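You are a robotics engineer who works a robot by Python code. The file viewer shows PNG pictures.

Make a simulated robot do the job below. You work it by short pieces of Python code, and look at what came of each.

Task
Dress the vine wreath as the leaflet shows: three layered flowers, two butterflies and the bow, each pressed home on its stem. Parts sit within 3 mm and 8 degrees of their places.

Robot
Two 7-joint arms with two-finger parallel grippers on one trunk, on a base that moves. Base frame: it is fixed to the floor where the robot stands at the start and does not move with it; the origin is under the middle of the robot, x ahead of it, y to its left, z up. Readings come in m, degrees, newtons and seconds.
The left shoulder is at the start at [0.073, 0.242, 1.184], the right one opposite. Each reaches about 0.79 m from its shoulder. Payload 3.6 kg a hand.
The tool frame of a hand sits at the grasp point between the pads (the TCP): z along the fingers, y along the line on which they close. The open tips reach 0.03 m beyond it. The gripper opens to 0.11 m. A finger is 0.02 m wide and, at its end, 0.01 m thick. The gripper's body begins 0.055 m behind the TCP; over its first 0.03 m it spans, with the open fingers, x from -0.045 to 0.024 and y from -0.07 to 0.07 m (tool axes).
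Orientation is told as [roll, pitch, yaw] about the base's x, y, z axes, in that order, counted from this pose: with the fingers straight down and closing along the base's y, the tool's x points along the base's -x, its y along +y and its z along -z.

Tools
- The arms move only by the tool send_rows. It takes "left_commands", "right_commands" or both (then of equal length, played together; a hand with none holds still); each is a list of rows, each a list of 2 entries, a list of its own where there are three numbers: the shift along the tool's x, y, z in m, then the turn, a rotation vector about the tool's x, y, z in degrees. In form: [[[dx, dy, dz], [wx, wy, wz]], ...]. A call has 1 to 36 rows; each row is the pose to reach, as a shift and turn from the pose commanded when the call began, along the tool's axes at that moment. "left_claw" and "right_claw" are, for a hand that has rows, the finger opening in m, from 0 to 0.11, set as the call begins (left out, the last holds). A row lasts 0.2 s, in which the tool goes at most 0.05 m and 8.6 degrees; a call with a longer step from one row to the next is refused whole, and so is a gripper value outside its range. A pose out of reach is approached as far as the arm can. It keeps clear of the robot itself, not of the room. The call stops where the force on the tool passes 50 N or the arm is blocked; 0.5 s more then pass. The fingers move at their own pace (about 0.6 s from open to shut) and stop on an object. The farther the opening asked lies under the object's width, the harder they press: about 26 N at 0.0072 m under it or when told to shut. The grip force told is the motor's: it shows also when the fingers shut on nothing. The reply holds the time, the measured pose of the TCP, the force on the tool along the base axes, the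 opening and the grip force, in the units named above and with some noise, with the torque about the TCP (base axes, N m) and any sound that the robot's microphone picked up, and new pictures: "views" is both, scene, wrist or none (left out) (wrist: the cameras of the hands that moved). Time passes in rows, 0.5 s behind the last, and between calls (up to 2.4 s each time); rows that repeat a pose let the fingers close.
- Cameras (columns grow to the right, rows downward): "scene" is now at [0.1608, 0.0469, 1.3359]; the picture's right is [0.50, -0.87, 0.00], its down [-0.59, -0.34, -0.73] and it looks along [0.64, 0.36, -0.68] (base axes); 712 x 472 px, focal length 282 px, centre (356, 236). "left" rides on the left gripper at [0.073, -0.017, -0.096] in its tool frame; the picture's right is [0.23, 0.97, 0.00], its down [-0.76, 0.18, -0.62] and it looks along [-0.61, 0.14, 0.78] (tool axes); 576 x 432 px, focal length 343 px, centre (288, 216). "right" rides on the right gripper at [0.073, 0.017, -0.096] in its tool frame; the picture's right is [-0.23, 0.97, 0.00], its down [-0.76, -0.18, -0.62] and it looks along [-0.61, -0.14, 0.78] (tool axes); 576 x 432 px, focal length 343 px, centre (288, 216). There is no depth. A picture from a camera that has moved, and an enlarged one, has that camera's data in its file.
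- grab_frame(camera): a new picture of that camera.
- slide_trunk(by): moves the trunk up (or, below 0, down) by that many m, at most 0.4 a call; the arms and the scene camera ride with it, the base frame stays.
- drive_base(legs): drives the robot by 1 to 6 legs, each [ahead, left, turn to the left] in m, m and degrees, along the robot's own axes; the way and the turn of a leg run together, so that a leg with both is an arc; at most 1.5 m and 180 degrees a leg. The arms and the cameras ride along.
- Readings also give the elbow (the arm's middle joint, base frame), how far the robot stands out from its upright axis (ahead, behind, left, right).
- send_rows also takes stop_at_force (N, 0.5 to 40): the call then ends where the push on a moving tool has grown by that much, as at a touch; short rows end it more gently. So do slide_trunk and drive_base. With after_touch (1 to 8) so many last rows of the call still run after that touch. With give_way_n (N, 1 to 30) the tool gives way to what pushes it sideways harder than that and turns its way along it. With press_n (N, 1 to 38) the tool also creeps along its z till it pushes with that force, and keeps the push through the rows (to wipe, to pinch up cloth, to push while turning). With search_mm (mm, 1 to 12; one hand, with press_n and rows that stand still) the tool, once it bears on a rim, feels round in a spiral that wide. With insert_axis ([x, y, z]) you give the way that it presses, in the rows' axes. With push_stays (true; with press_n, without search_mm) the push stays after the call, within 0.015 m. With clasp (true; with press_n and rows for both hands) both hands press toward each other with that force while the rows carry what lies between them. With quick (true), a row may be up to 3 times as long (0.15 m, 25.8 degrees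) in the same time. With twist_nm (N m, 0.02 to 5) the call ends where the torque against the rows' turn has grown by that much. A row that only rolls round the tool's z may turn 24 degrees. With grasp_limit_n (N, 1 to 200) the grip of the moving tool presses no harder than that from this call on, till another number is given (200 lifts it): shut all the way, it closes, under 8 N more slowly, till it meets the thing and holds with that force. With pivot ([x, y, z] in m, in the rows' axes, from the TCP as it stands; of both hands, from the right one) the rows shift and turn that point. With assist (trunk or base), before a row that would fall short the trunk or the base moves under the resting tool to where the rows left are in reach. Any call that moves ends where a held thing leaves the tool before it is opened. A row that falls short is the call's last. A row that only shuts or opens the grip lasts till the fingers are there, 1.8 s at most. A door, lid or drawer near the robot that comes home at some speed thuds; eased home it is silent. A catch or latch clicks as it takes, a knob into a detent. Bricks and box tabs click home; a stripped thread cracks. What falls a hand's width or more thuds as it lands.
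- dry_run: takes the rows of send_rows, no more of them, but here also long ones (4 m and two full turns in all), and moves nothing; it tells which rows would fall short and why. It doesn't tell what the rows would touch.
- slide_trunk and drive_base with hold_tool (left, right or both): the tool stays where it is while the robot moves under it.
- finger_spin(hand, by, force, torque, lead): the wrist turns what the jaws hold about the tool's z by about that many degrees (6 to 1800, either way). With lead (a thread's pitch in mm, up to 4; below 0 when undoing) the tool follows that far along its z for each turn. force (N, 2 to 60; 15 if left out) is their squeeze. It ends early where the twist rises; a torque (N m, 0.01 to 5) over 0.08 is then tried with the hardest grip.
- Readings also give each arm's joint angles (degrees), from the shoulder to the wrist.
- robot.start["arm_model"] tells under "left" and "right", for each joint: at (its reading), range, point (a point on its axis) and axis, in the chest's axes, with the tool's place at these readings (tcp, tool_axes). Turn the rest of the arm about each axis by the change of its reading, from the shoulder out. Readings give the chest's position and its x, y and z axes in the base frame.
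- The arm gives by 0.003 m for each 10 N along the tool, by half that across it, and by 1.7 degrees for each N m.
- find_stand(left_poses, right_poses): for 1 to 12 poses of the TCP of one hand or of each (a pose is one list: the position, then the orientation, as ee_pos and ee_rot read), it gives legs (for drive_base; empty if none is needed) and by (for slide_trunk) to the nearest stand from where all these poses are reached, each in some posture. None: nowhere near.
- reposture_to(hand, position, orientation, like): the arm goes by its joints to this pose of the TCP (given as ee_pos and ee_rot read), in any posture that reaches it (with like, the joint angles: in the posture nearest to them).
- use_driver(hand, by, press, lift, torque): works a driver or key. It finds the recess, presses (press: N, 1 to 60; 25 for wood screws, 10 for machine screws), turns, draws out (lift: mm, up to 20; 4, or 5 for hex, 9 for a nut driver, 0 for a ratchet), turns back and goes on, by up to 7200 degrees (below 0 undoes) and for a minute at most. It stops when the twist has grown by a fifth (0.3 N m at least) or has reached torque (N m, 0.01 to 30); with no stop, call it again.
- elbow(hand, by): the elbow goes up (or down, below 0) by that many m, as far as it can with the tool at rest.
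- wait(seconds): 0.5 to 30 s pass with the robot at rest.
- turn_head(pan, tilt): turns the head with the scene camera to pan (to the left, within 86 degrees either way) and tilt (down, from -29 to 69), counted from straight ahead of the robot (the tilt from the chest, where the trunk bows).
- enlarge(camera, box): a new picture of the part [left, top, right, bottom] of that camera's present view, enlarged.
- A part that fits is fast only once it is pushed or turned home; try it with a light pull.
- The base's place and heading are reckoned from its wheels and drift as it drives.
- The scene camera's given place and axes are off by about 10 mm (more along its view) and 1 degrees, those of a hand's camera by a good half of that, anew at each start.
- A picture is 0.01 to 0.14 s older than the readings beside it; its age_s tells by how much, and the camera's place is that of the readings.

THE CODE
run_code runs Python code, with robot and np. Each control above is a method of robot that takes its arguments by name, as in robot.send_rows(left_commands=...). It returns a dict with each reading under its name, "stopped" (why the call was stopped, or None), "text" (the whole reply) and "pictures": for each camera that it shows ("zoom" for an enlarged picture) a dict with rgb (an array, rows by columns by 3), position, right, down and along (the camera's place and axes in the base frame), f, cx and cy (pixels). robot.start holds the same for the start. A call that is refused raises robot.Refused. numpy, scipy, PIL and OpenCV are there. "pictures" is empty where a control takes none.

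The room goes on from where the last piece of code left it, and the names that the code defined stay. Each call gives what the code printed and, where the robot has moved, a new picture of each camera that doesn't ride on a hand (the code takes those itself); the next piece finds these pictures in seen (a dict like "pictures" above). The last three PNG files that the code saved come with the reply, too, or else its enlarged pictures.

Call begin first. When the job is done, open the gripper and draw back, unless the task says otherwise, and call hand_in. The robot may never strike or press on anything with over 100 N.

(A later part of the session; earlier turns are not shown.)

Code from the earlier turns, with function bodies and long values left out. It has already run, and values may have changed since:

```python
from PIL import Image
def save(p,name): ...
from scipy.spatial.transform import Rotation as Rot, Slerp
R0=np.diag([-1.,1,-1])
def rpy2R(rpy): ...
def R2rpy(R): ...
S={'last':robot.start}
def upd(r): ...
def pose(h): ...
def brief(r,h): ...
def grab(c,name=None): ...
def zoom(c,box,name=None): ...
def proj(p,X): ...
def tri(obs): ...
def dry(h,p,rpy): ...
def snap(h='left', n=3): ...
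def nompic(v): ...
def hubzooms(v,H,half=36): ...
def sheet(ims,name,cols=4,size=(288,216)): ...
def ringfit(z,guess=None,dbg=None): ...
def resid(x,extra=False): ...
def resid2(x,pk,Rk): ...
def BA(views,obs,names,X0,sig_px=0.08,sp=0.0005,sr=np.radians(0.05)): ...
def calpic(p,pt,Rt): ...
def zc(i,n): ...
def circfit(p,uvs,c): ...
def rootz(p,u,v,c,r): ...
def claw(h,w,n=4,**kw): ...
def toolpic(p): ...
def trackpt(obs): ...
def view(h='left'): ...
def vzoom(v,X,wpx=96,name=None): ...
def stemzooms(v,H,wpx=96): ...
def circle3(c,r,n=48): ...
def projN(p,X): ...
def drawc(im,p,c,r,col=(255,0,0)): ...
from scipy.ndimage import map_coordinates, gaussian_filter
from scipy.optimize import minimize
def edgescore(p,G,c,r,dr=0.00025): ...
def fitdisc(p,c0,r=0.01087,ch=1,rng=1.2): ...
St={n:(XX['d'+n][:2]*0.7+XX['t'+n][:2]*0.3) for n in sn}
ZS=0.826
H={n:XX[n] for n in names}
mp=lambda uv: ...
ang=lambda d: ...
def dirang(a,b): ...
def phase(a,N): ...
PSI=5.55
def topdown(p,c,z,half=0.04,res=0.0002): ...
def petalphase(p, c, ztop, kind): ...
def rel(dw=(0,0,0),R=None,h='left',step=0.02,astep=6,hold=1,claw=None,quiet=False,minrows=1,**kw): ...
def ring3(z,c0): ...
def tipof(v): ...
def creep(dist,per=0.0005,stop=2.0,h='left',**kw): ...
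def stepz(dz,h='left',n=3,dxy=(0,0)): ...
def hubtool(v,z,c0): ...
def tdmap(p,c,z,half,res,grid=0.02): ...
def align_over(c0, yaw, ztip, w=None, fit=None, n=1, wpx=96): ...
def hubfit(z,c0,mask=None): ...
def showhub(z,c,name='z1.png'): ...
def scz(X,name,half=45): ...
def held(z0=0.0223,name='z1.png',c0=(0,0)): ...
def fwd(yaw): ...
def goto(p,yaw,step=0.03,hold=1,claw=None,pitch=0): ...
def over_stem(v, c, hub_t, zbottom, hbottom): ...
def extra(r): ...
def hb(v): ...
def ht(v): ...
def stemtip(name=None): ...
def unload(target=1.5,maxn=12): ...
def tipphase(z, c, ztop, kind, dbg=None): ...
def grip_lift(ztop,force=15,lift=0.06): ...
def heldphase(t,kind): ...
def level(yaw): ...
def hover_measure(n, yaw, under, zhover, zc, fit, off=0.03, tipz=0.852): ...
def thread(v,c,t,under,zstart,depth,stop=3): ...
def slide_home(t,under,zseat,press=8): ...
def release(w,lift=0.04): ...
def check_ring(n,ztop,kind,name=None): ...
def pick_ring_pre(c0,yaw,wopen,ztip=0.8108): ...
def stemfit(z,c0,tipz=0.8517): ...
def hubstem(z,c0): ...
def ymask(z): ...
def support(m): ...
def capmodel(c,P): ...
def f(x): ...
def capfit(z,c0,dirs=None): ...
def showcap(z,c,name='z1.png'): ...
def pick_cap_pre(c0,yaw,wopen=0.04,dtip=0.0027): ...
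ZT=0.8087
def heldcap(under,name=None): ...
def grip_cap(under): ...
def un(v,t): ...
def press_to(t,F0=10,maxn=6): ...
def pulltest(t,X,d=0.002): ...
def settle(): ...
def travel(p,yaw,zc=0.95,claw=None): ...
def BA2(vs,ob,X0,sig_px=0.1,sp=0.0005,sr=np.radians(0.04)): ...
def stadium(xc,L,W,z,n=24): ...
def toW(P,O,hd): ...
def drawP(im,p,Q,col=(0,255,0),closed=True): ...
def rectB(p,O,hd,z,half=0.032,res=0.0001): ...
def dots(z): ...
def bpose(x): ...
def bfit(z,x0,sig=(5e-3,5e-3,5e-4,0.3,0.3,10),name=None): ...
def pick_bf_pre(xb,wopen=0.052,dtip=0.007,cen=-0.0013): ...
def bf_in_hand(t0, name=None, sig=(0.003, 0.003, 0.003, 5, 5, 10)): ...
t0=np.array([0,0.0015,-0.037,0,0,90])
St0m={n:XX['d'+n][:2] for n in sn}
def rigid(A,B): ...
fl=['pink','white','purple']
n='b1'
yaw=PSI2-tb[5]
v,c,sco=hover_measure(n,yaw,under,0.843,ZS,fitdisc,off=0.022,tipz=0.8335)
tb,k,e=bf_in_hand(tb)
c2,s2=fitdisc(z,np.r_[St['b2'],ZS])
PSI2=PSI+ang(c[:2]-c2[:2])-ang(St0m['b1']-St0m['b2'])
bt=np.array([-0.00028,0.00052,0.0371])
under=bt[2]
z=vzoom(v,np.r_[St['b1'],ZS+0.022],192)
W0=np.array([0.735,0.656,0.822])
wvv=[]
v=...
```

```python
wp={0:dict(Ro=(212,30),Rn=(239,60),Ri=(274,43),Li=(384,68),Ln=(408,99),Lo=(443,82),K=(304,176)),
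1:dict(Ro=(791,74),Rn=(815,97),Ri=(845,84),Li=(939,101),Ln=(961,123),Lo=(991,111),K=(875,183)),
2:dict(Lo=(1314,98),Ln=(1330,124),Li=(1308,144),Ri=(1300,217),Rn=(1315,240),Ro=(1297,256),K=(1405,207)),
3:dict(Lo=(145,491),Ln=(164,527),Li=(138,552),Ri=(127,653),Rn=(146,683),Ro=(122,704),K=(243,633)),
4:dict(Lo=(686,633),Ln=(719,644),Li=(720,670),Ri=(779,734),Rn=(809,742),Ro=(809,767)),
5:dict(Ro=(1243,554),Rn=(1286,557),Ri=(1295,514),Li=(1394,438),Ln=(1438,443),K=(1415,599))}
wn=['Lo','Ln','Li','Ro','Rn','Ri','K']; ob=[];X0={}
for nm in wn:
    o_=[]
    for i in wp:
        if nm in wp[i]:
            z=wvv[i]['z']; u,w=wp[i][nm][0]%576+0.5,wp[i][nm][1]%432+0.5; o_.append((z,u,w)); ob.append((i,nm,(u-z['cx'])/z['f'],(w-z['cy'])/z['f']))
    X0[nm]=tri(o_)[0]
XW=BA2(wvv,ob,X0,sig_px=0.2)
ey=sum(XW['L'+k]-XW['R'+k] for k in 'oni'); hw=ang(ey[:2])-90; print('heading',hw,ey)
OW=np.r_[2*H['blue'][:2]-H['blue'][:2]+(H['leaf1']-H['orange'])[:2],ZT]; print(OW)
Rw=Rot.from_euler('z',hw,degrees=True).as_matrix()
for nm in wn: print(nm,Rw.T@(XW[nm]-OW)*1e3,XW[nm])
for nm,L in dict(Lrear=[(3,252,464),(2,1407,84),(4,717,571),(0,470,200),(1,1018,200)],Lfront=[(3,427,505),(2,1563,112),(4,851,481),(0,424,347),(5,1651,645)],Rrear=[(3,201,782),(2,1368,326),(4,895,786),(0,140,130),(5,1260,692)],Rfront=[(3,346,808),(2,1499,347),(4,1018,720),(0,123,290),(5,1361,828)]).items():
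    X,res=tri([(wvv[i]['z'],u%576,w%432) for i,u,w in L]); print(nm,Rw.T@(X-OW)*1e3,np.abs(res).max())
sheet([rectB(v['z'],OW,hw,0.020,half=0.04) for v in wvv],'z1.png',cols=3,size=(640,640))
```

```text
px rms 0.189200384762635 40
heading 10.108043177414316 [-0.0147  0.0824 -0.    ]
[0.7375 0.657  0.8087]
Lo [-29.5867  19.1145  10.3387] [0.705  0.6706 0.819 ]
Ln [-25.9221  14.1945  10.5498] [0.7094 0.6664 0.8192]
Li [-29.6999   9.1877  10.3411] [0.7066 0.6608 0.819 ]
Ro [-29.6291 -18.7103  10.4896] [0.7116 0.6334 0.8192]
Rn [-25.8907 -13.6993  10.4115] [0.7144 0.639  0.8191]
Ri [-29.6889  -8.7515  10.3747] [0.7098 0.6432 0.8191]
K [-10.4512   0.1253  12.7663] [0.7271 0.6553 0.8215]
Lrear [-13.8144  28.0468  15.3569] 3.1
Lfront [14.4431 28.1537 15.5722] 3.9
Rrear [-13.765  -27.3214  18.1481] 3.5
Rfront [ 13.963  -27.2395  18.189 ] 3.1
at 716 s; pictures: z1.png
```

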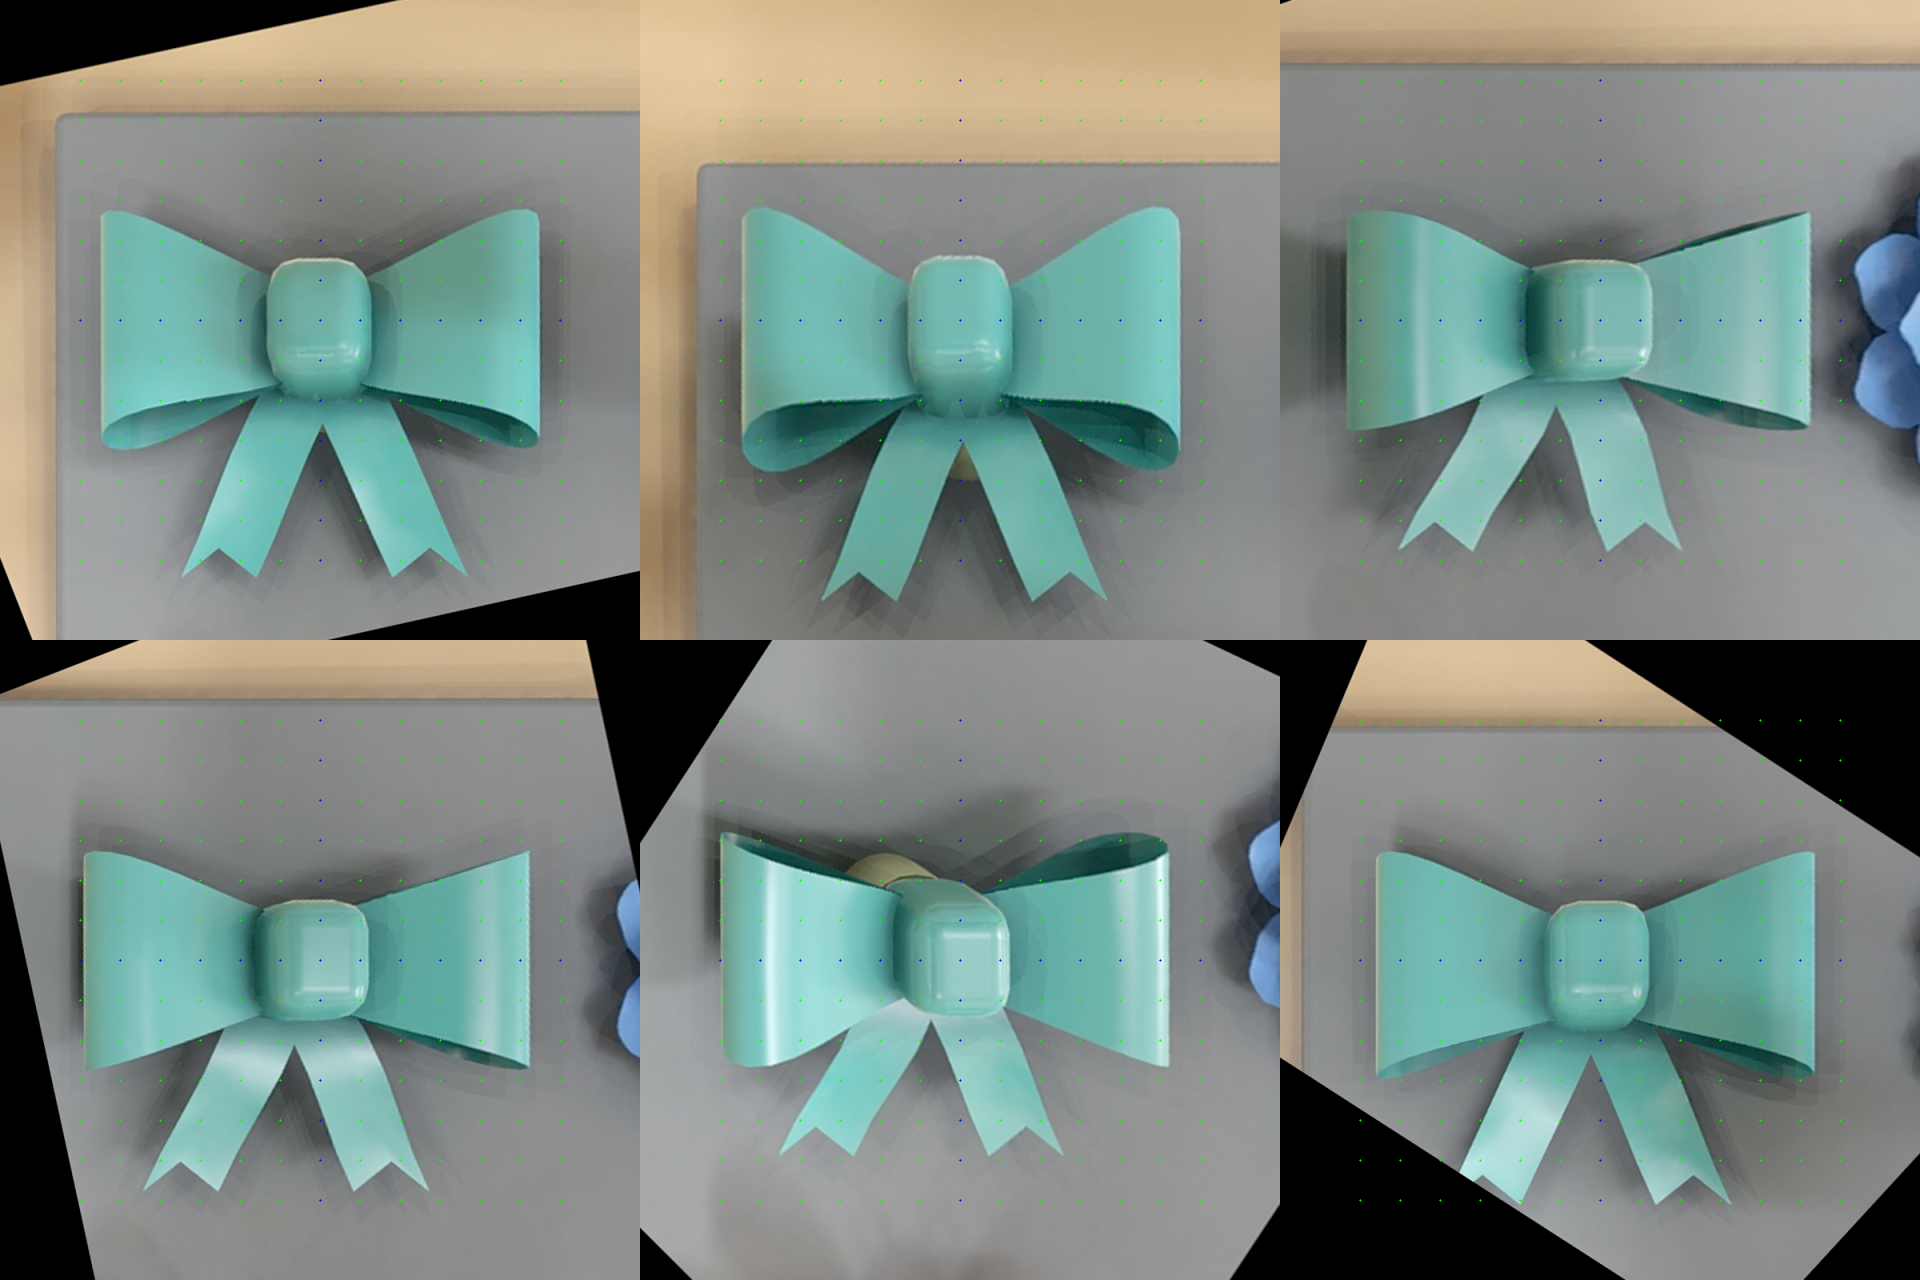

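```python
OW=OW+Rw@np.array([0,0.0002,0])
MW=np.array([Rw.T@(XW[nm]-OW) for nm in wn]); MW[:6]=(MW[:6]+np.r_[MW[3:6],MW[:3]]*[1,-1,1])/2; MW[6,1]=0; print(MW*1e3)
xb2=np.r_[H['leaf1'][:2]+(H['leaf1']-H['orange'])[:2],ZT,0,0,10.1]
out=pick_bf_pre(xb2,wopen=0.046,cen=-0.0007)
```

```text
[[-29.6079  18.9124  10.4141]
 [-25.9064  13.9469  10.4807]
 [-29.6944   8.9696  10.3579]
 [-29.6079 -18.9124  10.4141]
 [-25.9064 -13.9469  10.4807]
 [-29.6944  -8.9696  10.3579]
 [-10.4512   0.      12.7663]]
left pos [0.6663, 0.6451, 0.9309] rot [0.0, 0.1, -80.2] F [-0.2, 0.6, -0.1] M [0.02, -0.01, 0.02] w 0.06 ff 0.1 stopped None t 718.6
   j [49.7, 95.4, -59.8, 83.6, 121.4, -86.4, -46.0] elbow [0.389, 0.6622, 1.2031] chest [0.167, 0.1491, 1.194]
left pos [0.6631, 0.6447, 0.9004] rot [-0.3, 0.1, -79.5] F [0.5, -0.6, -0.2] M [0.03, -0.01, -0.01] w 0.0459 ff 0.0 stopped None t 719.6
   j [47.7, 93.6, -62.2, 82.3, 119.3, -80.9, -47.5] elbow [0.392, 0.6578, 1.194] chest [0.1669, 0.149, 1.194]
seen [ 0.6642  0.644   0.8086  0.0677  0.0268 10.1002] 14 0.07728976919667617 [ -0.2065   0.09   -79.5509]
left pos [0.6625, 0.6435, 0.8764] rot [-0.5, -0.4, -80.0] F [-0.4, 0.0, 0.1] M [0.02, -0.02, 0.0] w 0.0459 ff 0.0 stopped None t 721.0
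seen [ 0.6632  0.6442  0.8082  0.0978  0.0558 10.1141] 14 0.08615270155146248 [ -0.2986  -0.3774 -80.023 ]
corr [0.4862 0.3548 0.    ]
left pos [0.6629, 0.6436, 0.8763] rot [-0.3, -0.4, -80.0] F [0.3, -0.6, 0.8] M [-0.01, -0.04, 0.0] w 0.0459 ff 0.2 stopped None t 722.4
seen [ 0.6643  0.6448  0.8088  0.0649  0.077  10.143 ] 14 0.06560353940060028 [0.6638 0.6444 0.8479]
left pos [0.6647, 0.6435, 0.8457] rot [-0.3, -0.4, -80.0] F [-0.2, 0.0, -0.1] M [-0.03, -0.02, -0.02] w 0.0459 ff 0.0 stopped None t 729.3
tip [0.6645 0.6431 0.8162] [-1.3, -0.8, -0.3]
seen [ 0.6645  0.6441  0.8093  0.0186  0.0632 10.1269] 14 0.0963861964592971
at 730 s; pictures: scene, z1.png, z2.png
```

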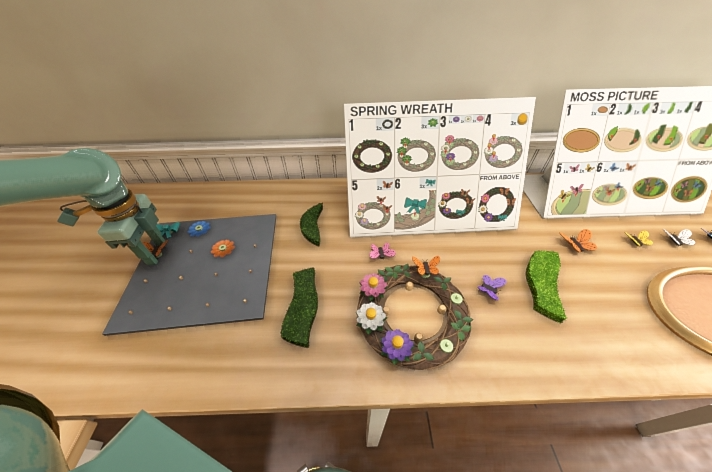

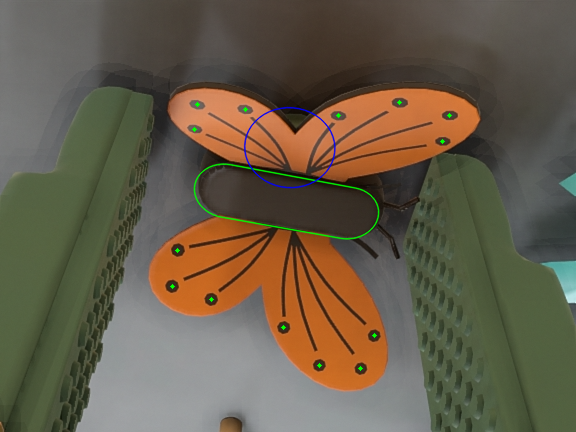

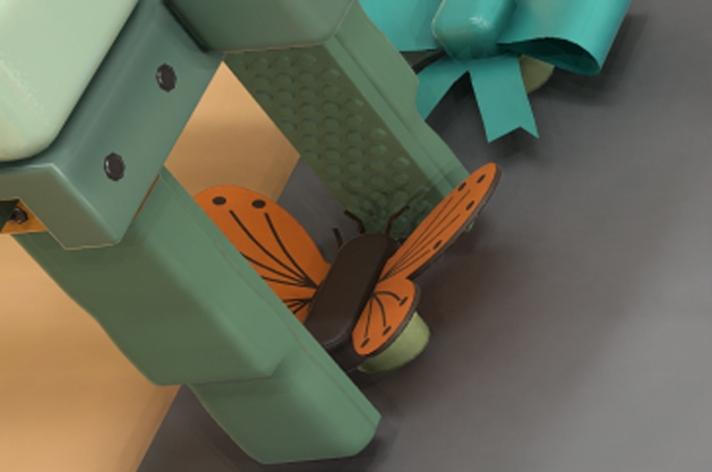

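```python
tb,k,e=bf_in_hand(t0)
_,Rt=pose('left'); d=Rt@R0@np.array([tb[0],tb[1]-0.0006,0]); d[2]=0; print(d)
r=rel(d,hold=2); tb,k,e=bf_in_hand(t0)
r=claw('left',0.039,n=4,grasp_limit_n=5); 
r=claw('left',0.0,n=8,grasp_limit_n=5); brief(r,'left'); extra(r); tb,k,e=bf_in_hand(t0)
r=claw('left',0.0,n=4,grasp_limit_n=14); brief(r,'left'); tb,k,e=bf_in_hand(t0)
if abs(tb[3])<2 and abs(tb[4])<2 and k>=6:
    r=rel([0,0,0.010],step=0.001,hold=0,quiet=True); extra(r)
    r=rel([0,0,0.05],step=0.012,hold=1); extra(r)
    tb,k,e=bf_in_hand(t0,'z3.png'); tb_good=tb.copy()
    n='b2'; yaw=5.9-tb[5]; bt=R0@tb[:3]; under=bt[2]; print(yaw,bt)
    v,c,sco=hover_measure(n,yaw,under,0.843,ZS,fitdisc,off=0.022,tipz=0.8345)
    tb,k,e=bf_in_hand(tb); save(v['pic'],'z2.png')
```

```text
in hand [ -0.9904   0.1795 -36.9188   0.4152  -0.2051  90.1384] 14 0.1
[-0.0006  0.0009  0.    ]
left pos [0.6629, 0.6454, 0.8463] rot [-0.3, -0.4, -80.0] F [0.4, -0.6, 0.7] M [-0.01, 0.03, 0.0] w 0.0459 ff 0.1 stopped None t 730.5
  in hand [ -0.0426   0.8073 -37.4923   0.4584  -0.1983  90.129 ] 14 0.1
left pos [0.6639, 0.6442, 0.8451] rot [0.1, -0.4, -80.0] F [-0.4, 0.0, -0.7] M [0.02, 0.0, 0.0] w 0.0329 ff 3.8 stopped None t 734.1
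  in hand [ -0.3444   0.24   -36.6953   1.0502   1.0711  90.2597] 12 0.13
left pos [0.6638, 0.6442, 0.8455] rot [0.1, -0.4, -80.0] F [0.9, 0.1, 1.0] M [-0.02, -0.05, 0.0] w 0.0327 ff 12.1 stopped None t 735.0
  in hand [ -0.3471   0.2681 -36.7021   1.038    1.1185  90.2141] 11 0.14
left pos [0.6641, 0.6445, 0.9061] rot [-0.5, -0.3, -79.9] F [-0.2, -0.1, -0.3] M [0.02, -0.01, 0.01] w 0.0327 ff 13.0 stopped None t 739.3
  in hand [ -0.3479   0.2571 -36.7006   1.042    1.1383  90.2038] 11 0.14
-84.30381669267695 [0.0003 0.0003 0.0367]
left pos [0.6243, 0.3312, 0.9485] rot [0.4, 0.0, -82.4] F [0.0, 0.2, -0.7] M [-0.01, 0.02, 0.02] w 0.0327 ff 13.2 stopped None t 743.0
   j [64.1, 67.7, -59.4, 118.8, 116.7, -116.1, 24.2] elbow [0.4861, 0.5832, 1.1204] chest [0.1679, 0.1504, 1.1918]
left pos [0.5871, -0.0449, 0.9496] rot [-0.2, -0.1, -84.2] F [0.1, -0.5, 0.6] M [-0.01, 0.04, 0.02] w 0.0323 ff 12.8 stopped None t 746.3
   j [80.5, 0.5, -72.9, 71.0, 110.4, -123.3, 45.3] elbow [0.5426, 0.2383, 1.1035] chest [0.1673, 0.1492, 1.1925]
left pos [0.5855, -0.0435, 0.8802] rot [0.3, 0.0, -84.2] F [0.2, -0.1, -0.8] M [0.02, 0.02, 0.01] w 0.0323 ff 12.3 stopped None t 748.1
   j [73.0, -0.3, -74.1, 67.4, 98.7, -115.1, 37.7] elbow [0.5261, 0.2411, 1.0647] chest [0.1671, 0.1491, 1.1925]
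stem seen [ 0.584 -0.022  0.826] 0.8654354271009665 map [ 0.5837 -0.0218] pose [ 0.5845 -0.0435  0.8806] [  0.2756   0.0221 -84.2414]
  in hand [ -0.4215   0.1329 -36.601    1.1142   1.2934  90.1605] 6 0.07
at 750 s; pictures: scene, z3.png, z1.png, z2.png
```

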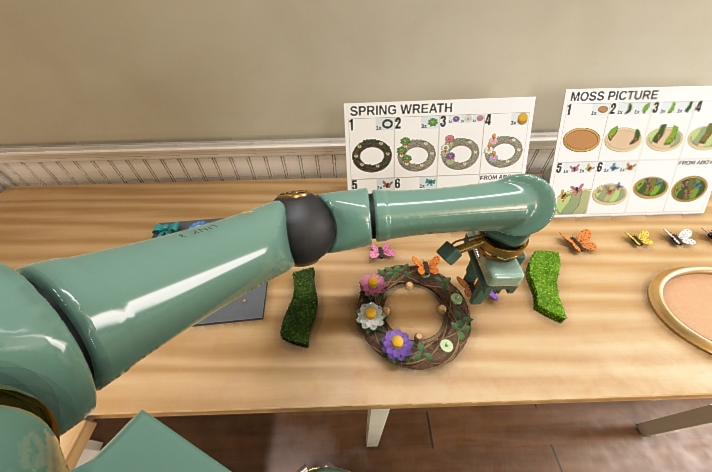

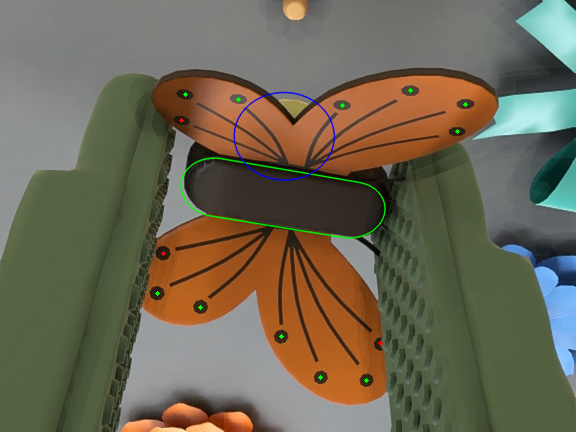

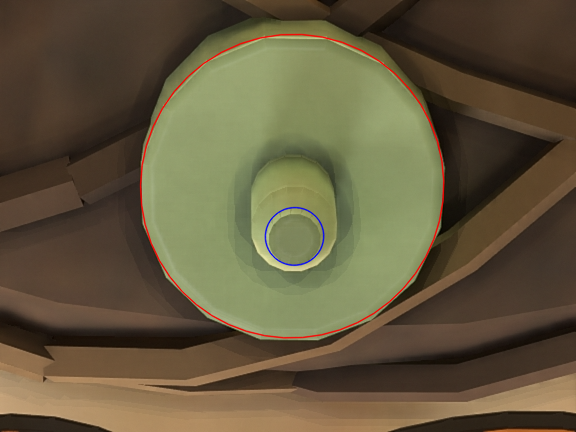

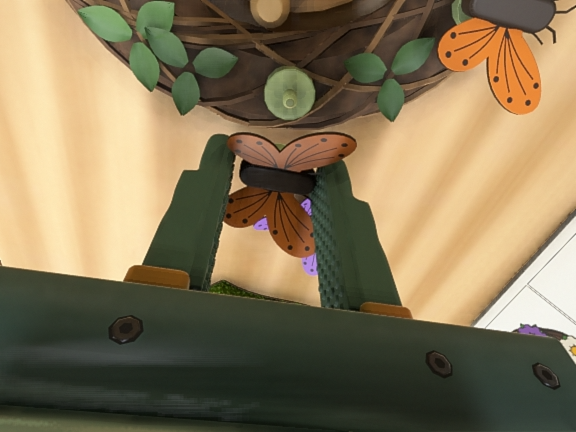

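```python
def creep_w(dist,per=0.0005,stop=3):
    _,Rt=pose('left'); d=Rt.T@np.array([0,0,-1.]); n=int(round(dist/per))
    r=upd(robot.send_rows(left_commands=[[(d*per*(i+1)).tolist(),[0,0,0]] for i in range(n)],stop_at_force=stop)); brief(r,'left'); extra(r); return r
Rv=bpose(tb_good)[1]
Rt=Rot.from_euler('z',5.9,degrees=True).as_matrix()@Rv.T@R0; print(R2rpy(Rt))
r=rel(R=Rt,hold=3)
v=view(); print('part rpy',Rot.from_matrix(v['Rm']@R0@Rv).as_euler('xyz',degrees=True))
c0=np.r_[St['b2'],ZS]; z=vzoom(v,c0+[0,0,0.006],96); c,sco=fitdisc(z,c0); print(c,sco)
bt=R0@tb_good[:3]; under=bt[2]
if sco>0.75:
    St['b2']=c[:2].copy()
    over_stem(v,c,bt,0.8375,under); v=view(); print(un(v,bt))
    r=creep_w(0.014); v=view(); print(un(v,bt),S['last']['left_contact_force'])
    bf_in_hand(tb_good,'z1.png'); scz(np.r_[c[:2],0.84],'z2.png',30)
```

```text
[  1.142   -1.0379 -84.3038]
left pos [0.5851, -0.044, 0.8795] rot [0.6, -1.0, -84.2] F [-0.3, 0.1, -0.9] M [0.01, 0.0, -0.01] w 0.0323 ff 12.8 stopped None t 750.7
part rpy [0.0663 0.5556 5.9808]
[ 0.5838 -0.0218  0.826 ] 0.9002094758302017
move [-1.9614 22.0395 -5.7644]
left pos [0.5833, -0.0213, 0.875] rot [0.6, -0.9, -84.3] F [-0.4, -0.1, -0.5] M [0.01, -0.02, 0.02] w 0.0323 ff 12.3 stopped None t 752.4
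[ 0.584  -0.0215  0.838 ]
left pos [0.5834, -0.0226, 0.8635] rot [0.9, -1.0, -84.2] F [-0.8, -0.8, 1.4] M [0.02, -0.15, 0.03] w 0.0323 ff 12.8 stopped stopped in row 26 (left hand): the force on the tool changed by as much as was asked; the commanded pose now lies on the row's line, as far along as the tool got t 758.7
   >> ['heard: snap', "stopped in row 26 (left hand): the force on the tool changed by as much as was asked; the commanded pose now lies on the row's line, as far along as the tool got"]
[ 0.584  -0.0223  0.8263] [-1.3, 0.6, 2.4]
  in hand [ -0.2199   0.093  -36.7458   0.9242   1.4025  90.1208] 10 0.2
at 759 s; pictures: scene, z1.png, z2.png
```

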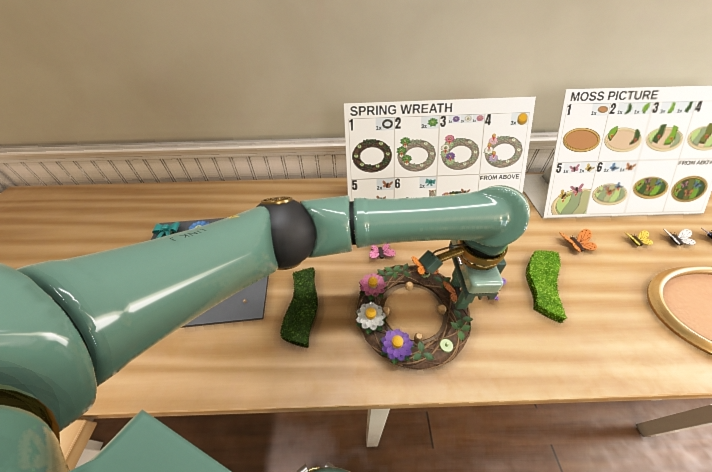

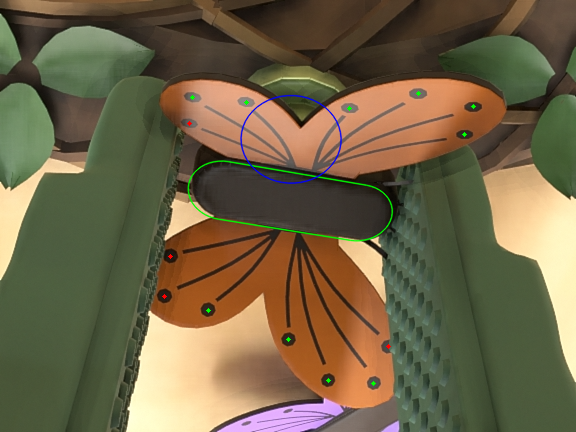

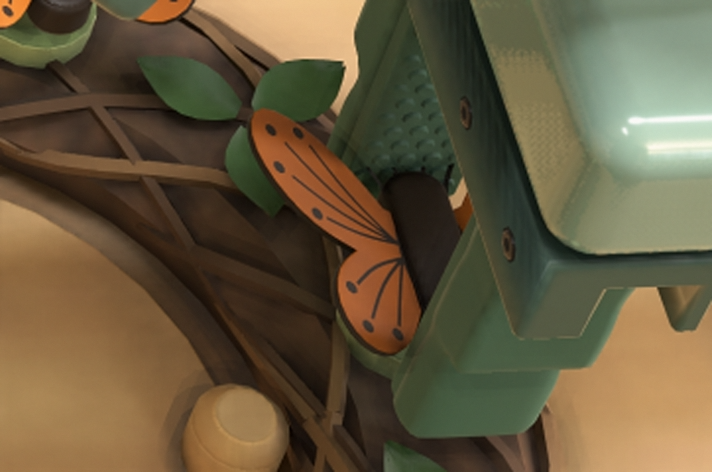

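```python
press_to(bt,7)
release(0.05,lift=0.045)
v=view(); z=vzoom(v,np.r_[St['b2'],ZS+0.022],192); print('placed',bfit(z,np.r_[St['b2'],ZS,0,0,6],sig=(3e-3,3e-3,2e-3,5,5,10),name='z2.png'))
th,R2_,t2=rigid(np.array([St0m[n] for n in fl+['b1','b2']]),np.array([St[n] for n in fl+['b1','b2']])); St['bow']=R2_@St0m['bow']+t2; print(th,St['bow'])
print(dry('left',np.r_[St['bow'],0.865],[0,0,6]))
# bow outline model: segments (a,b) with the ribbon on their left-hand side irrelevant (absolute contrast)
segs=[]
for s in (1,-1):
    f_=np.array([1,s,1]); Lo,Ln,Li=MW[0]*f_,MW[1]*f_,MW[2]*f_; K=MW[6]; root=np.array([-0.0085,0.0090*s,0.0128])
    segs+=[(Lo,Ln),(Ln,Li),(Li,Li+(K-Li)*[0.35,0.35,0.05]),(Lo,Lo+(root-Lo)*[0.35,0.35,0.05])]
EP=[];EN=[]
for a,b in segs:
    d=(b-a)/np.linalg.norm(b-a); nrm=np.array([-d[1],d[0],0])
    for t in np.linspace(0.12,0.88,8): EP.append(a+(b-a)*t); EN.append(nrm)
EP=np.array(EP);EN=np.array(EN)
def wfit(z,x0,name=None,rng=1.5):
    im=gaussian_filter(z['rgb'].astype(float),(1,1,0)); T=im[...,1]-im[...,0]; T=T/(im[...,1]+15)
    def samp(Q):
        q=projN(z,Q)-0.5; return map_coordinates(T,[q[:,1],q[:,0]],order=1,mode='nearest')
    def full(x): return np.r_[x[:2]/1e3,x0[2:5],x[2]]
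    def sc(x,w=0.00025):
        p,R=bpose(full(x)); return -np.mean(np.tanh(np.abs(samp(p+(EP+EN*w)@R.T)-samp(p+(EP-EN*w)@R.T))/0.3))
    best=None
    for d in [(i,j) for i in (-rng,0,rng) for j in (-rng,0,rng)]:
        a=np.r_[np.array(x0[:2])*1e3+d,x0[5]]
        for w in (0.0006,0.0002):
            s=minimize(sc,a,args=(w,),method='Nelder-Mead',options=dict(initial_simplex=a+np.r_[np.zeros((1,3)),np.eye(3)*0.4],xatol=0.01,fatol=1e-4)); a=s.x
        if best is None or s.fun<best.fun: best=s
    x=full(best.x)
    if name:
        o=z['rgb'].copy(); p,R=bpose(x)
        for a,b in segs: drawP(o,z,p+np.array([a,b])@R.T,(255,0,0),False)
        for s in (1,-1): drawP(o,z,p+np.array([[-0.014,0.028*s,0.0165],[0.014,0.028*s,0.0165]])@R.T,(255,0,0),False)
        drawP(o,z,p+np.array([[-0.0072,-0.006,0.019],[0.0072,-0.006,0.019],[0.0072,0.006,0.019],[-0.0072,0.006,0.019]])@R.T,(255,255,0))
        drawP(o,z,p+circle3([0,0,0],0.008)@R.T,(0,0,255)); Image.fromarray(o).save(name)
    return x,-best.fun
xw=np.r_[OW,0,0,hw]
for i in (0,1,3): print(wfit(wvv[i]['z'],xw))
travel(np.r_[OW[:2],0.885],10.1,claw=0.068)
v=view(); z=vzoom(v,OW+[-0.008,0,0.014],192); x,sco=wfit(z,xw,'z1.png'); print(x,sco,tipof(v))
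```

```text
under [ 0.584  -0.0223  0.8263] [-0.6, 0.3, 1.4]
  under [ 0.584  -0.0222  0.8263] [-1.1, -0.3, 3.8]
  under [ 0.584  -0.0222  0.8263] [-1.7, -0.5, 5.5]
  under [ 0.584  -0.0222  0.8263] [-1.7, -1.8, 4.5]
  under [ 0.584  -0.0222  0.8263] [-2.2, -1.1, 7.6]
unloaded 2.2 [0.5834, -0.0225, 0.8635]
left pos [0.5836, -0.0211, 0.9056] rot [0.8, -1.1, -84.2] F [0.3, -0.4, -0.3] M [0.0, 0.03, -0.04] w 0.0504 ff 0.1 stopped None t 769.4
placed (array([ 0.5844, -0.0215,  0.8268,  0.077 ,  0.2777,  5.8969]), 14, np.float64(0.12650106603957736))
0.26645023986981076 [0.489  0.0114]
every row is in reach
(array([ 0.7372,  0.6573,  0.8087,  0.    ,  0.    , 10.3508]), np.float64(0.6375632848297257))
(array([ 0.7371,  0.6572,  0.8087,  0.    ,  0.    , 10.4408]), np.float64(0.5079198000425931))
(array([ 0.7371,  0.6572,  0.8087,  0.    ,  0.    , 10.0083]), np.float64(0.40396529586804986))
left pos [0.6608, 0.3302, 0.9474] rot [-0.2, 0.0, -37.2] F [-0.2, 1.3, 0.4] M [0.02, -0.04, -0.03] w 0.0676 ff 0.0 stopped None t 773.8
   j [73.8, 65.6, -69.3, 109.3, 116.6, -111.7, 61.7] elbow [0.5013, 0.5729, 1.1349] chest [0.1674, 0.1489, 1.1931]
left pos [0.7384, 0.6553, 0.9548] rot [0.5, 0.0, 9.7] F [0.2, 0.2, 0.0] M [0.01, 0.01, 0.01] w 0.0676 ff 0.1 stopped None t 776.7
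   j [69.4, 79.4, -62.1, 59.5, 118.8, -105.4, 42.6] elbow [0.4481, 0.6215, 1.1608] chest [0.1672, 0.149, 1.1931]
left pos [0.7371, 0.6584, 0.8821] rot [-0.2, -0.3, 10.3] F [-0.2, 0.3, 0.4] M [0.0, 0.0, -0.01] w 0.0676 ff 0.1 stopped None t 777.9
   j [60.8, 76.2, -63.6, 54.7, 116.4, -91.5, 34.7] elbow [0.4568, 0.6132, 1.1362] chest [0.1675, 0.1492, 1.193]
[ 0.7376  0.6575  0.8087  0.      0.     10.1706] 0.6391794540347646 [0.7368 0.6574 0.8545]
at 778 s; pictures: scene, z2.png, z1.png
```

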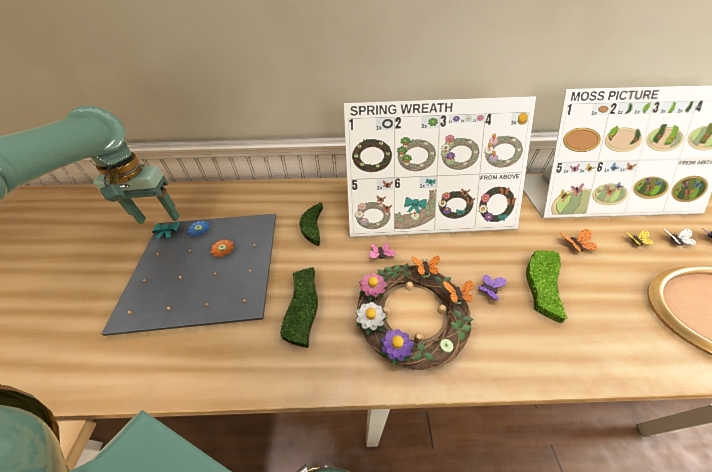

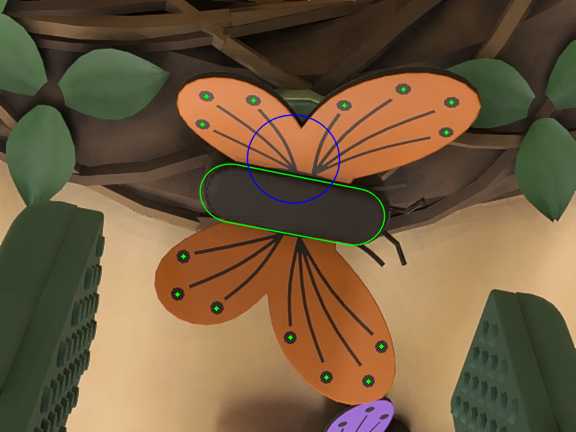

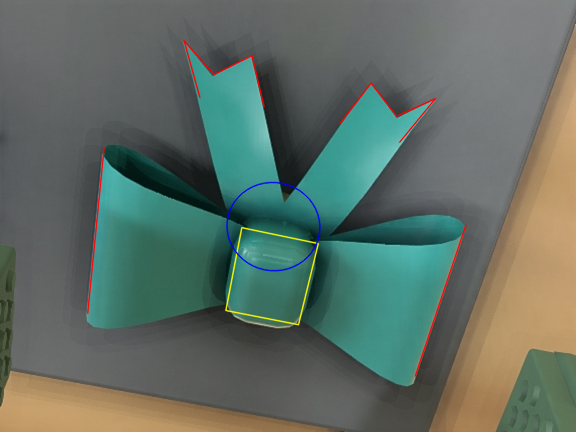

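```python
r=rel(np.r_[x[:2],0.838+0.03]-v['pm'],R=rpy2R([0,0,10.1]),hold=2,claw=0.066)
v=view(); z=vzoom(v,OW+[-0.008,0,0.014],192); x,sco=wfit(z,xw,'z1.png'); print(x,sco,tipof(v),R2rpy(v['Rm']))
ok=sco>0.4 and np.linalg.norm(x[:2]-OW[:2])<0.003
if ok:
    d=np.r_[x[:2],0]-tipof(v); d[2]=0; r=rel(d,hold=1)
    v2=view(); dz=(tipof(v)[2]+tipof(v2)[2])/2-(ZT+0.0095)
    r=creep(dz,per=dz/20,stop=2.5); extra(r)
    v=view(); z=vzoom(v,OW+[-0.008,0,0.014],240); x,sco=wfit(z,xw,'z1.png'); print(x,sco,tipof(v))
    if r['stopped'] is None and sco>0.35:
        r=claw('left',0.0,n=9,grasp_limit_n=5); brief(r,'left'); extra(r)
        v3=view(); z=vzoom(v3,OW+[-0.008,0,0.014],240); x3,sco=wfit(z,xw,'z2.png'); print(x3,sco,tipof(v3),R2rpy(v3['Rm']))
    scz(OW+[0,0,0.014],'z3.png',30)
```

```text
left pos [0.7378, 0.6577, 0.8683] rot [-0.2, 0.0, 10.3] F [-0.3, -0.4, 0.2] M [0.02, -0.02, 0.0] w 0.0655 ff 0.1 stopped None t 779.2
[ 0.7376  0.6584  0.8087  0.      0.     10.266 ] 0.6850486782786486 [0.7381 0.6581 0.8381] [-0.1852  0.0167 10.3056]
left pos [0.7381, 0.6583, 0.8666] rot [-0.2, 0.0, 10.3] F [-0.3, 0.1, 0.0] M [-0.02, 0.0, -0.01] w 0.0655 ff 0.1 stopped None t 780.1
left pos [0.7389, 0.6599, 0.8488] rot [-0.2, 0.0, 10.3] F [0.3, -0.2, -0.2] M [-0.02, -0.01, 0.0] w 0.0655 ff 0.1 stopped None t 784.9
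[ 0.7387  0.6575  0.8087  0.      0.     10.2705] 0.6090549917846289 [0.7389 0.6587 0.819 ]
left pos [0.7389, 0.6595, 0.8487] rot [-0.1, 0.1, 10.3] F [-1.0, -0.2, 1.0] M [0.02, -0.03, 0.02] w 0.0553 ff 4.9 stopped None t 788.2
[ 0.7385  0.6585  0.8087  0.      0.     10.6721] 0.6205666155539615 [0.739  0.6584 0.819 ] [-0.1106  0.0872 10.2767]
at 789 s; pictures: scene, z1.png, z2.png, z3.png
```

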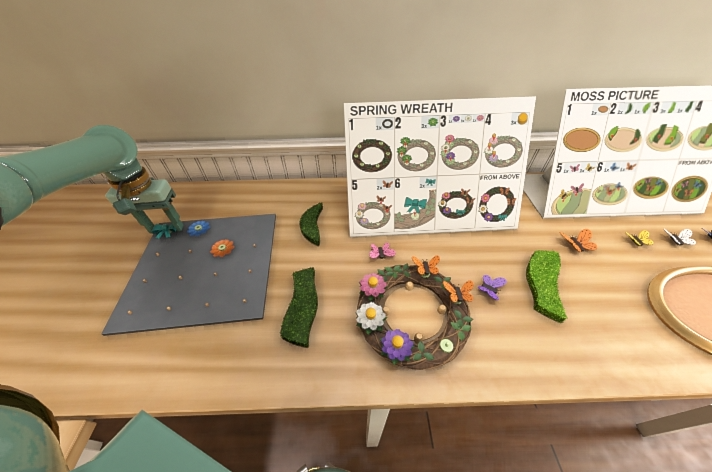

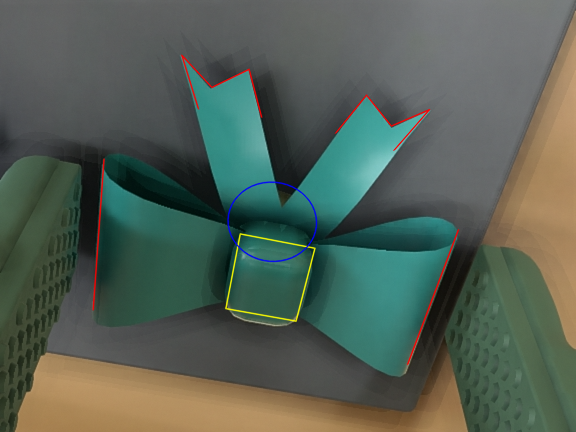

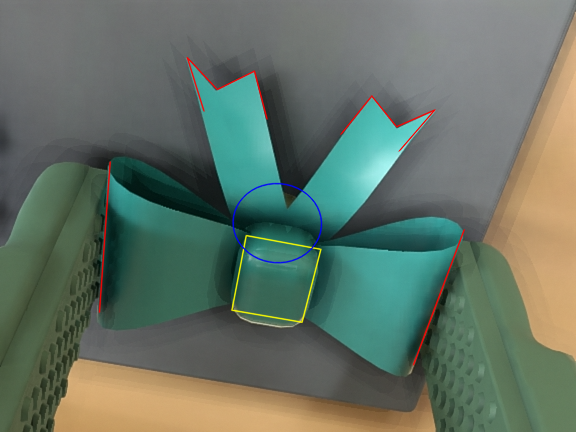

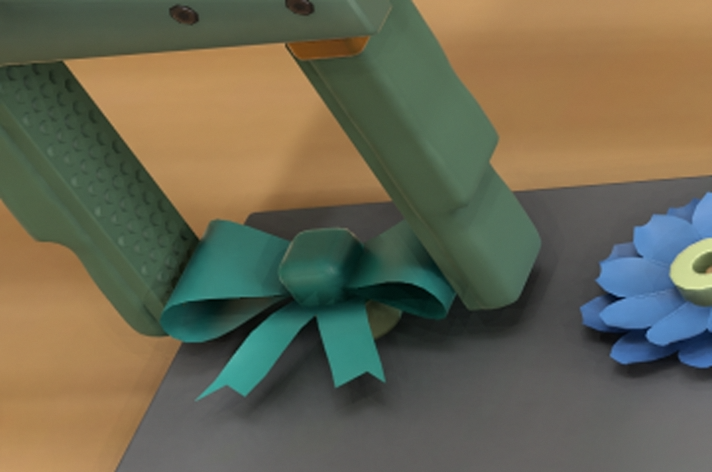

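```python
def bow_in_hand(t0,name=None):
    p=toolpic(grab('left')); u,w=proj(p,R0@(np.array(t0[:3])+[-0.008,0,0.014])); z=zoom('left',[int(u-108),int(w-81),int(u-108)+216,int(w-81)+162])
    zz=calpic(z,np.zeros(3),R0); x,s=wfit(zz,t0,name,rng=0.8); print('  in hand',np.r_[x[:3]*1e3,x[3:]],round(s,2)); return x,s
r=claw('left',0.0,n=4,grasp_limit_n=14); brief(r,'left')
tw0=np.array([0,0,-0.0400,0,0,0]); tw,s_=bow_in_hand(tw0)
r=rel([0,0,0.010],step=0.001,hold=0,quiet=True); extra(r)
r=rel([0,0,0.05],step=0.012,hold=1); extra(r)
tw,s_=bow_in_hand(tw0,'z3.png')
n='bow'; yaw=5.85-tw[5]; wt=R0@tw[:3]; under=wt[2]
if s_>0.4 and 0.052<S['last']['left_grip_width']<0.058:
    travel(np.r_[St[n],0.95]+0.038*fwd(yaw),yaw)
    v,c,sco=hover_measure(n,yaw,under,0.845,ZS,fitdisc,off=0.038,tipz=0.8345)
    tw2,s_=bow_in_hand(tw); save(v['pic'],'z2.png')
```

```text
left pos [0.7377, 0.6591, 0.8482] rot [-0.1, 0.1, 10.3] F [0.9, 0.2, 1.8] M [0.05, 0.02, -0.03] w 0.0553 ff 12.6 stopped None t 790.0
  in hand [ -0.491    0.1127 -40.       0.       0.       0.3772] 0.67
left pos [0.7378, 0.66, 0.9068] rot [-0.1, 0.1, 10.3] F [0.3, -0.3, 0.1] M [0.0, -0.01, 0.0] w 0.0553 ff 11.8 stopped None t 793.9
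  in hand [ -0.3434   0.0602 -40.       0.       0.       0.2886] 0.77
left pos [0.6328, 0.33, 0.9499] rot [-0.1, 0.3, 8.2] F [0.0, 0.5, 0.8] M [-0.01, -0.04, 0.0] w 0.0553 ff 11.5 stopped None t 797.7
   j [72.9, 68.2, -69.1, 116.2, 117.1, -111.5, 111.2] elbow [0.4913, 0.5851, 1.1391] chest [0.1678, 0.1495, 1.1907]
left pos [0.5251, 0.0149, 0.9476] rot [0.2, -0.3, 5.3] F [-0.7, 1.4, 0.3] M [-0.01, 0.04, 0.02] w 0.0553 ff 12.0 stopped None t 800.8
   j [84.4, 12.6, -83.4, 97.9, 116.3, -117.5, 149.3] elbow [0.5678, 0.3021, 1.1215] chest [0.1675, 0.1498, 1.1924]
left pos [0.5259, 0.0152, 0.9512] rot [-0.2, 0.1, 5.8] F [0.3, -0.2, 0.2] M [0.01, 0.03, -0.01] w 0.0553 ff 11.7 stopped None t 801.5
   j [84.4, 13.1, -83.0, 97.9, 116.6, -117.1, 149.0] elbow [0.5702, 0.3037, 1.1223] chest [0.1675, 0.1495, 1.1924]
left pos [0.5266, 0.0149, 0.8841] rot [0.1, -0.2, 5.3] F [0.0, -0.1, 0.3] M [0.02, -0.02, -0.02] w 0.0553 ff 11.9 stopped None t 803.0
   j [75.4, 12.2, -84.0, 94.1, 104.9, -113.0, 143.2] elbow [0.5554, 0.3023, 1.0737] chest [0.1673, 0.1496, 1.1929]
stem seen [0.4897 0.0115 0.826 ] 0.9393324911906872 map [0.489  0.0114] pose [0.5263 0.0153 0.8843] [ 0.0729 -0.1014  5.3393]
  in hand [ -0.3648  -0.0512 -40.       0.       0.       0.0844] 0.88
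at 803 s; pictures: scene, z3.png, z1.png, z2.png
```

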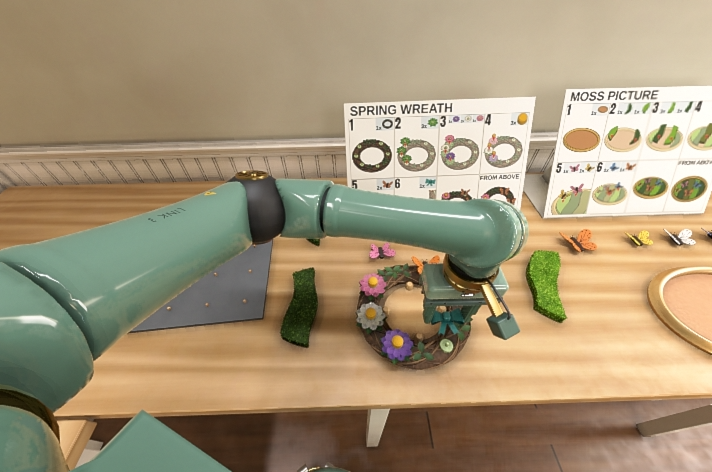

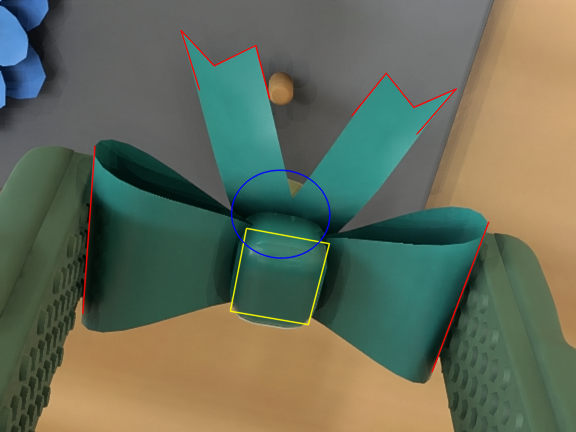

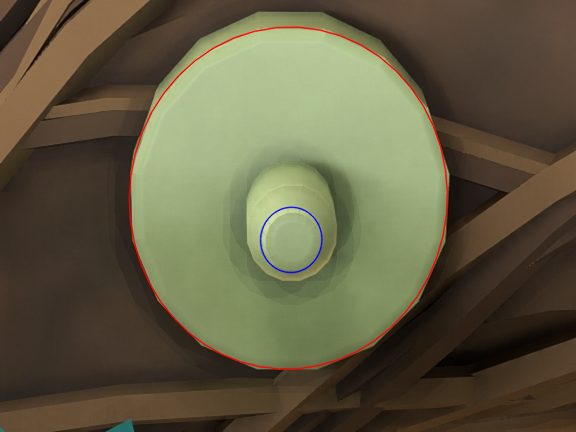

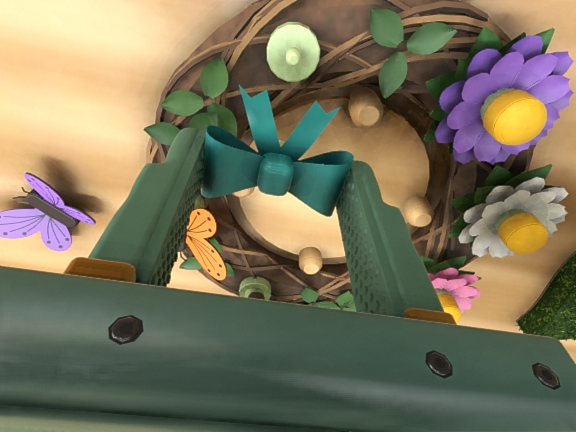

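```python
wt=R0@np.array([-0.00035,0.0,-0.040]); St['bow']=c[:2].copy()
over_stem(v,c,wt,0.838,under); v=view(); print(un(v,wt),R2rpy(v['Rm']))
r=creep_w(0.015); v=view(); print(un(v,wt),S['last']['left_contact_force'])
bow_in_hand(tw,'z1.png'); scz(np.r_[c[:2],0.84],'z2.png',35)
```

```text
move [-36.285   -3.89    -6.3025]
left pos [0.4915, 0.0107, 0.879] rot [0.1, -0.1, 5.3] F [0.4, 0.4, -0.3] M [-0.01, -0.03, -0.02] w 0.0553 ff 12.3 stopped None t 804.9
[0.4914 0.0113 0.8389] [ 0.1109 -0.1021  5.3568]
left pos [0.492, 0.0108, 0.8644] rot [0.6, 0.1, 5.3] F [-0.8, 0.2, 2.0] M [0.13, 0.08, 0.0] w 0.0553 ff 11.7 stopped stopped in row 30 (left hand): the force on the tool changed by as much as was asked; the commanded pose now lies on the row's line, as far along as the tool got t 811.9
   >> ['heard: snap', "stopped in row 30 (left hand): the force on the tool changed by as much as was asked; the commanded pose now lies on the row's line, as far along as the tool got"]
[0.4911 0.0112 0.8246] [-0.8, 0.3, 1.0]
  in hand [ -0.3299   0.0732 -40.       0.       0.       0.3107] 0.88
at 812 s; pictures: scene, z1.png, z2.png
```

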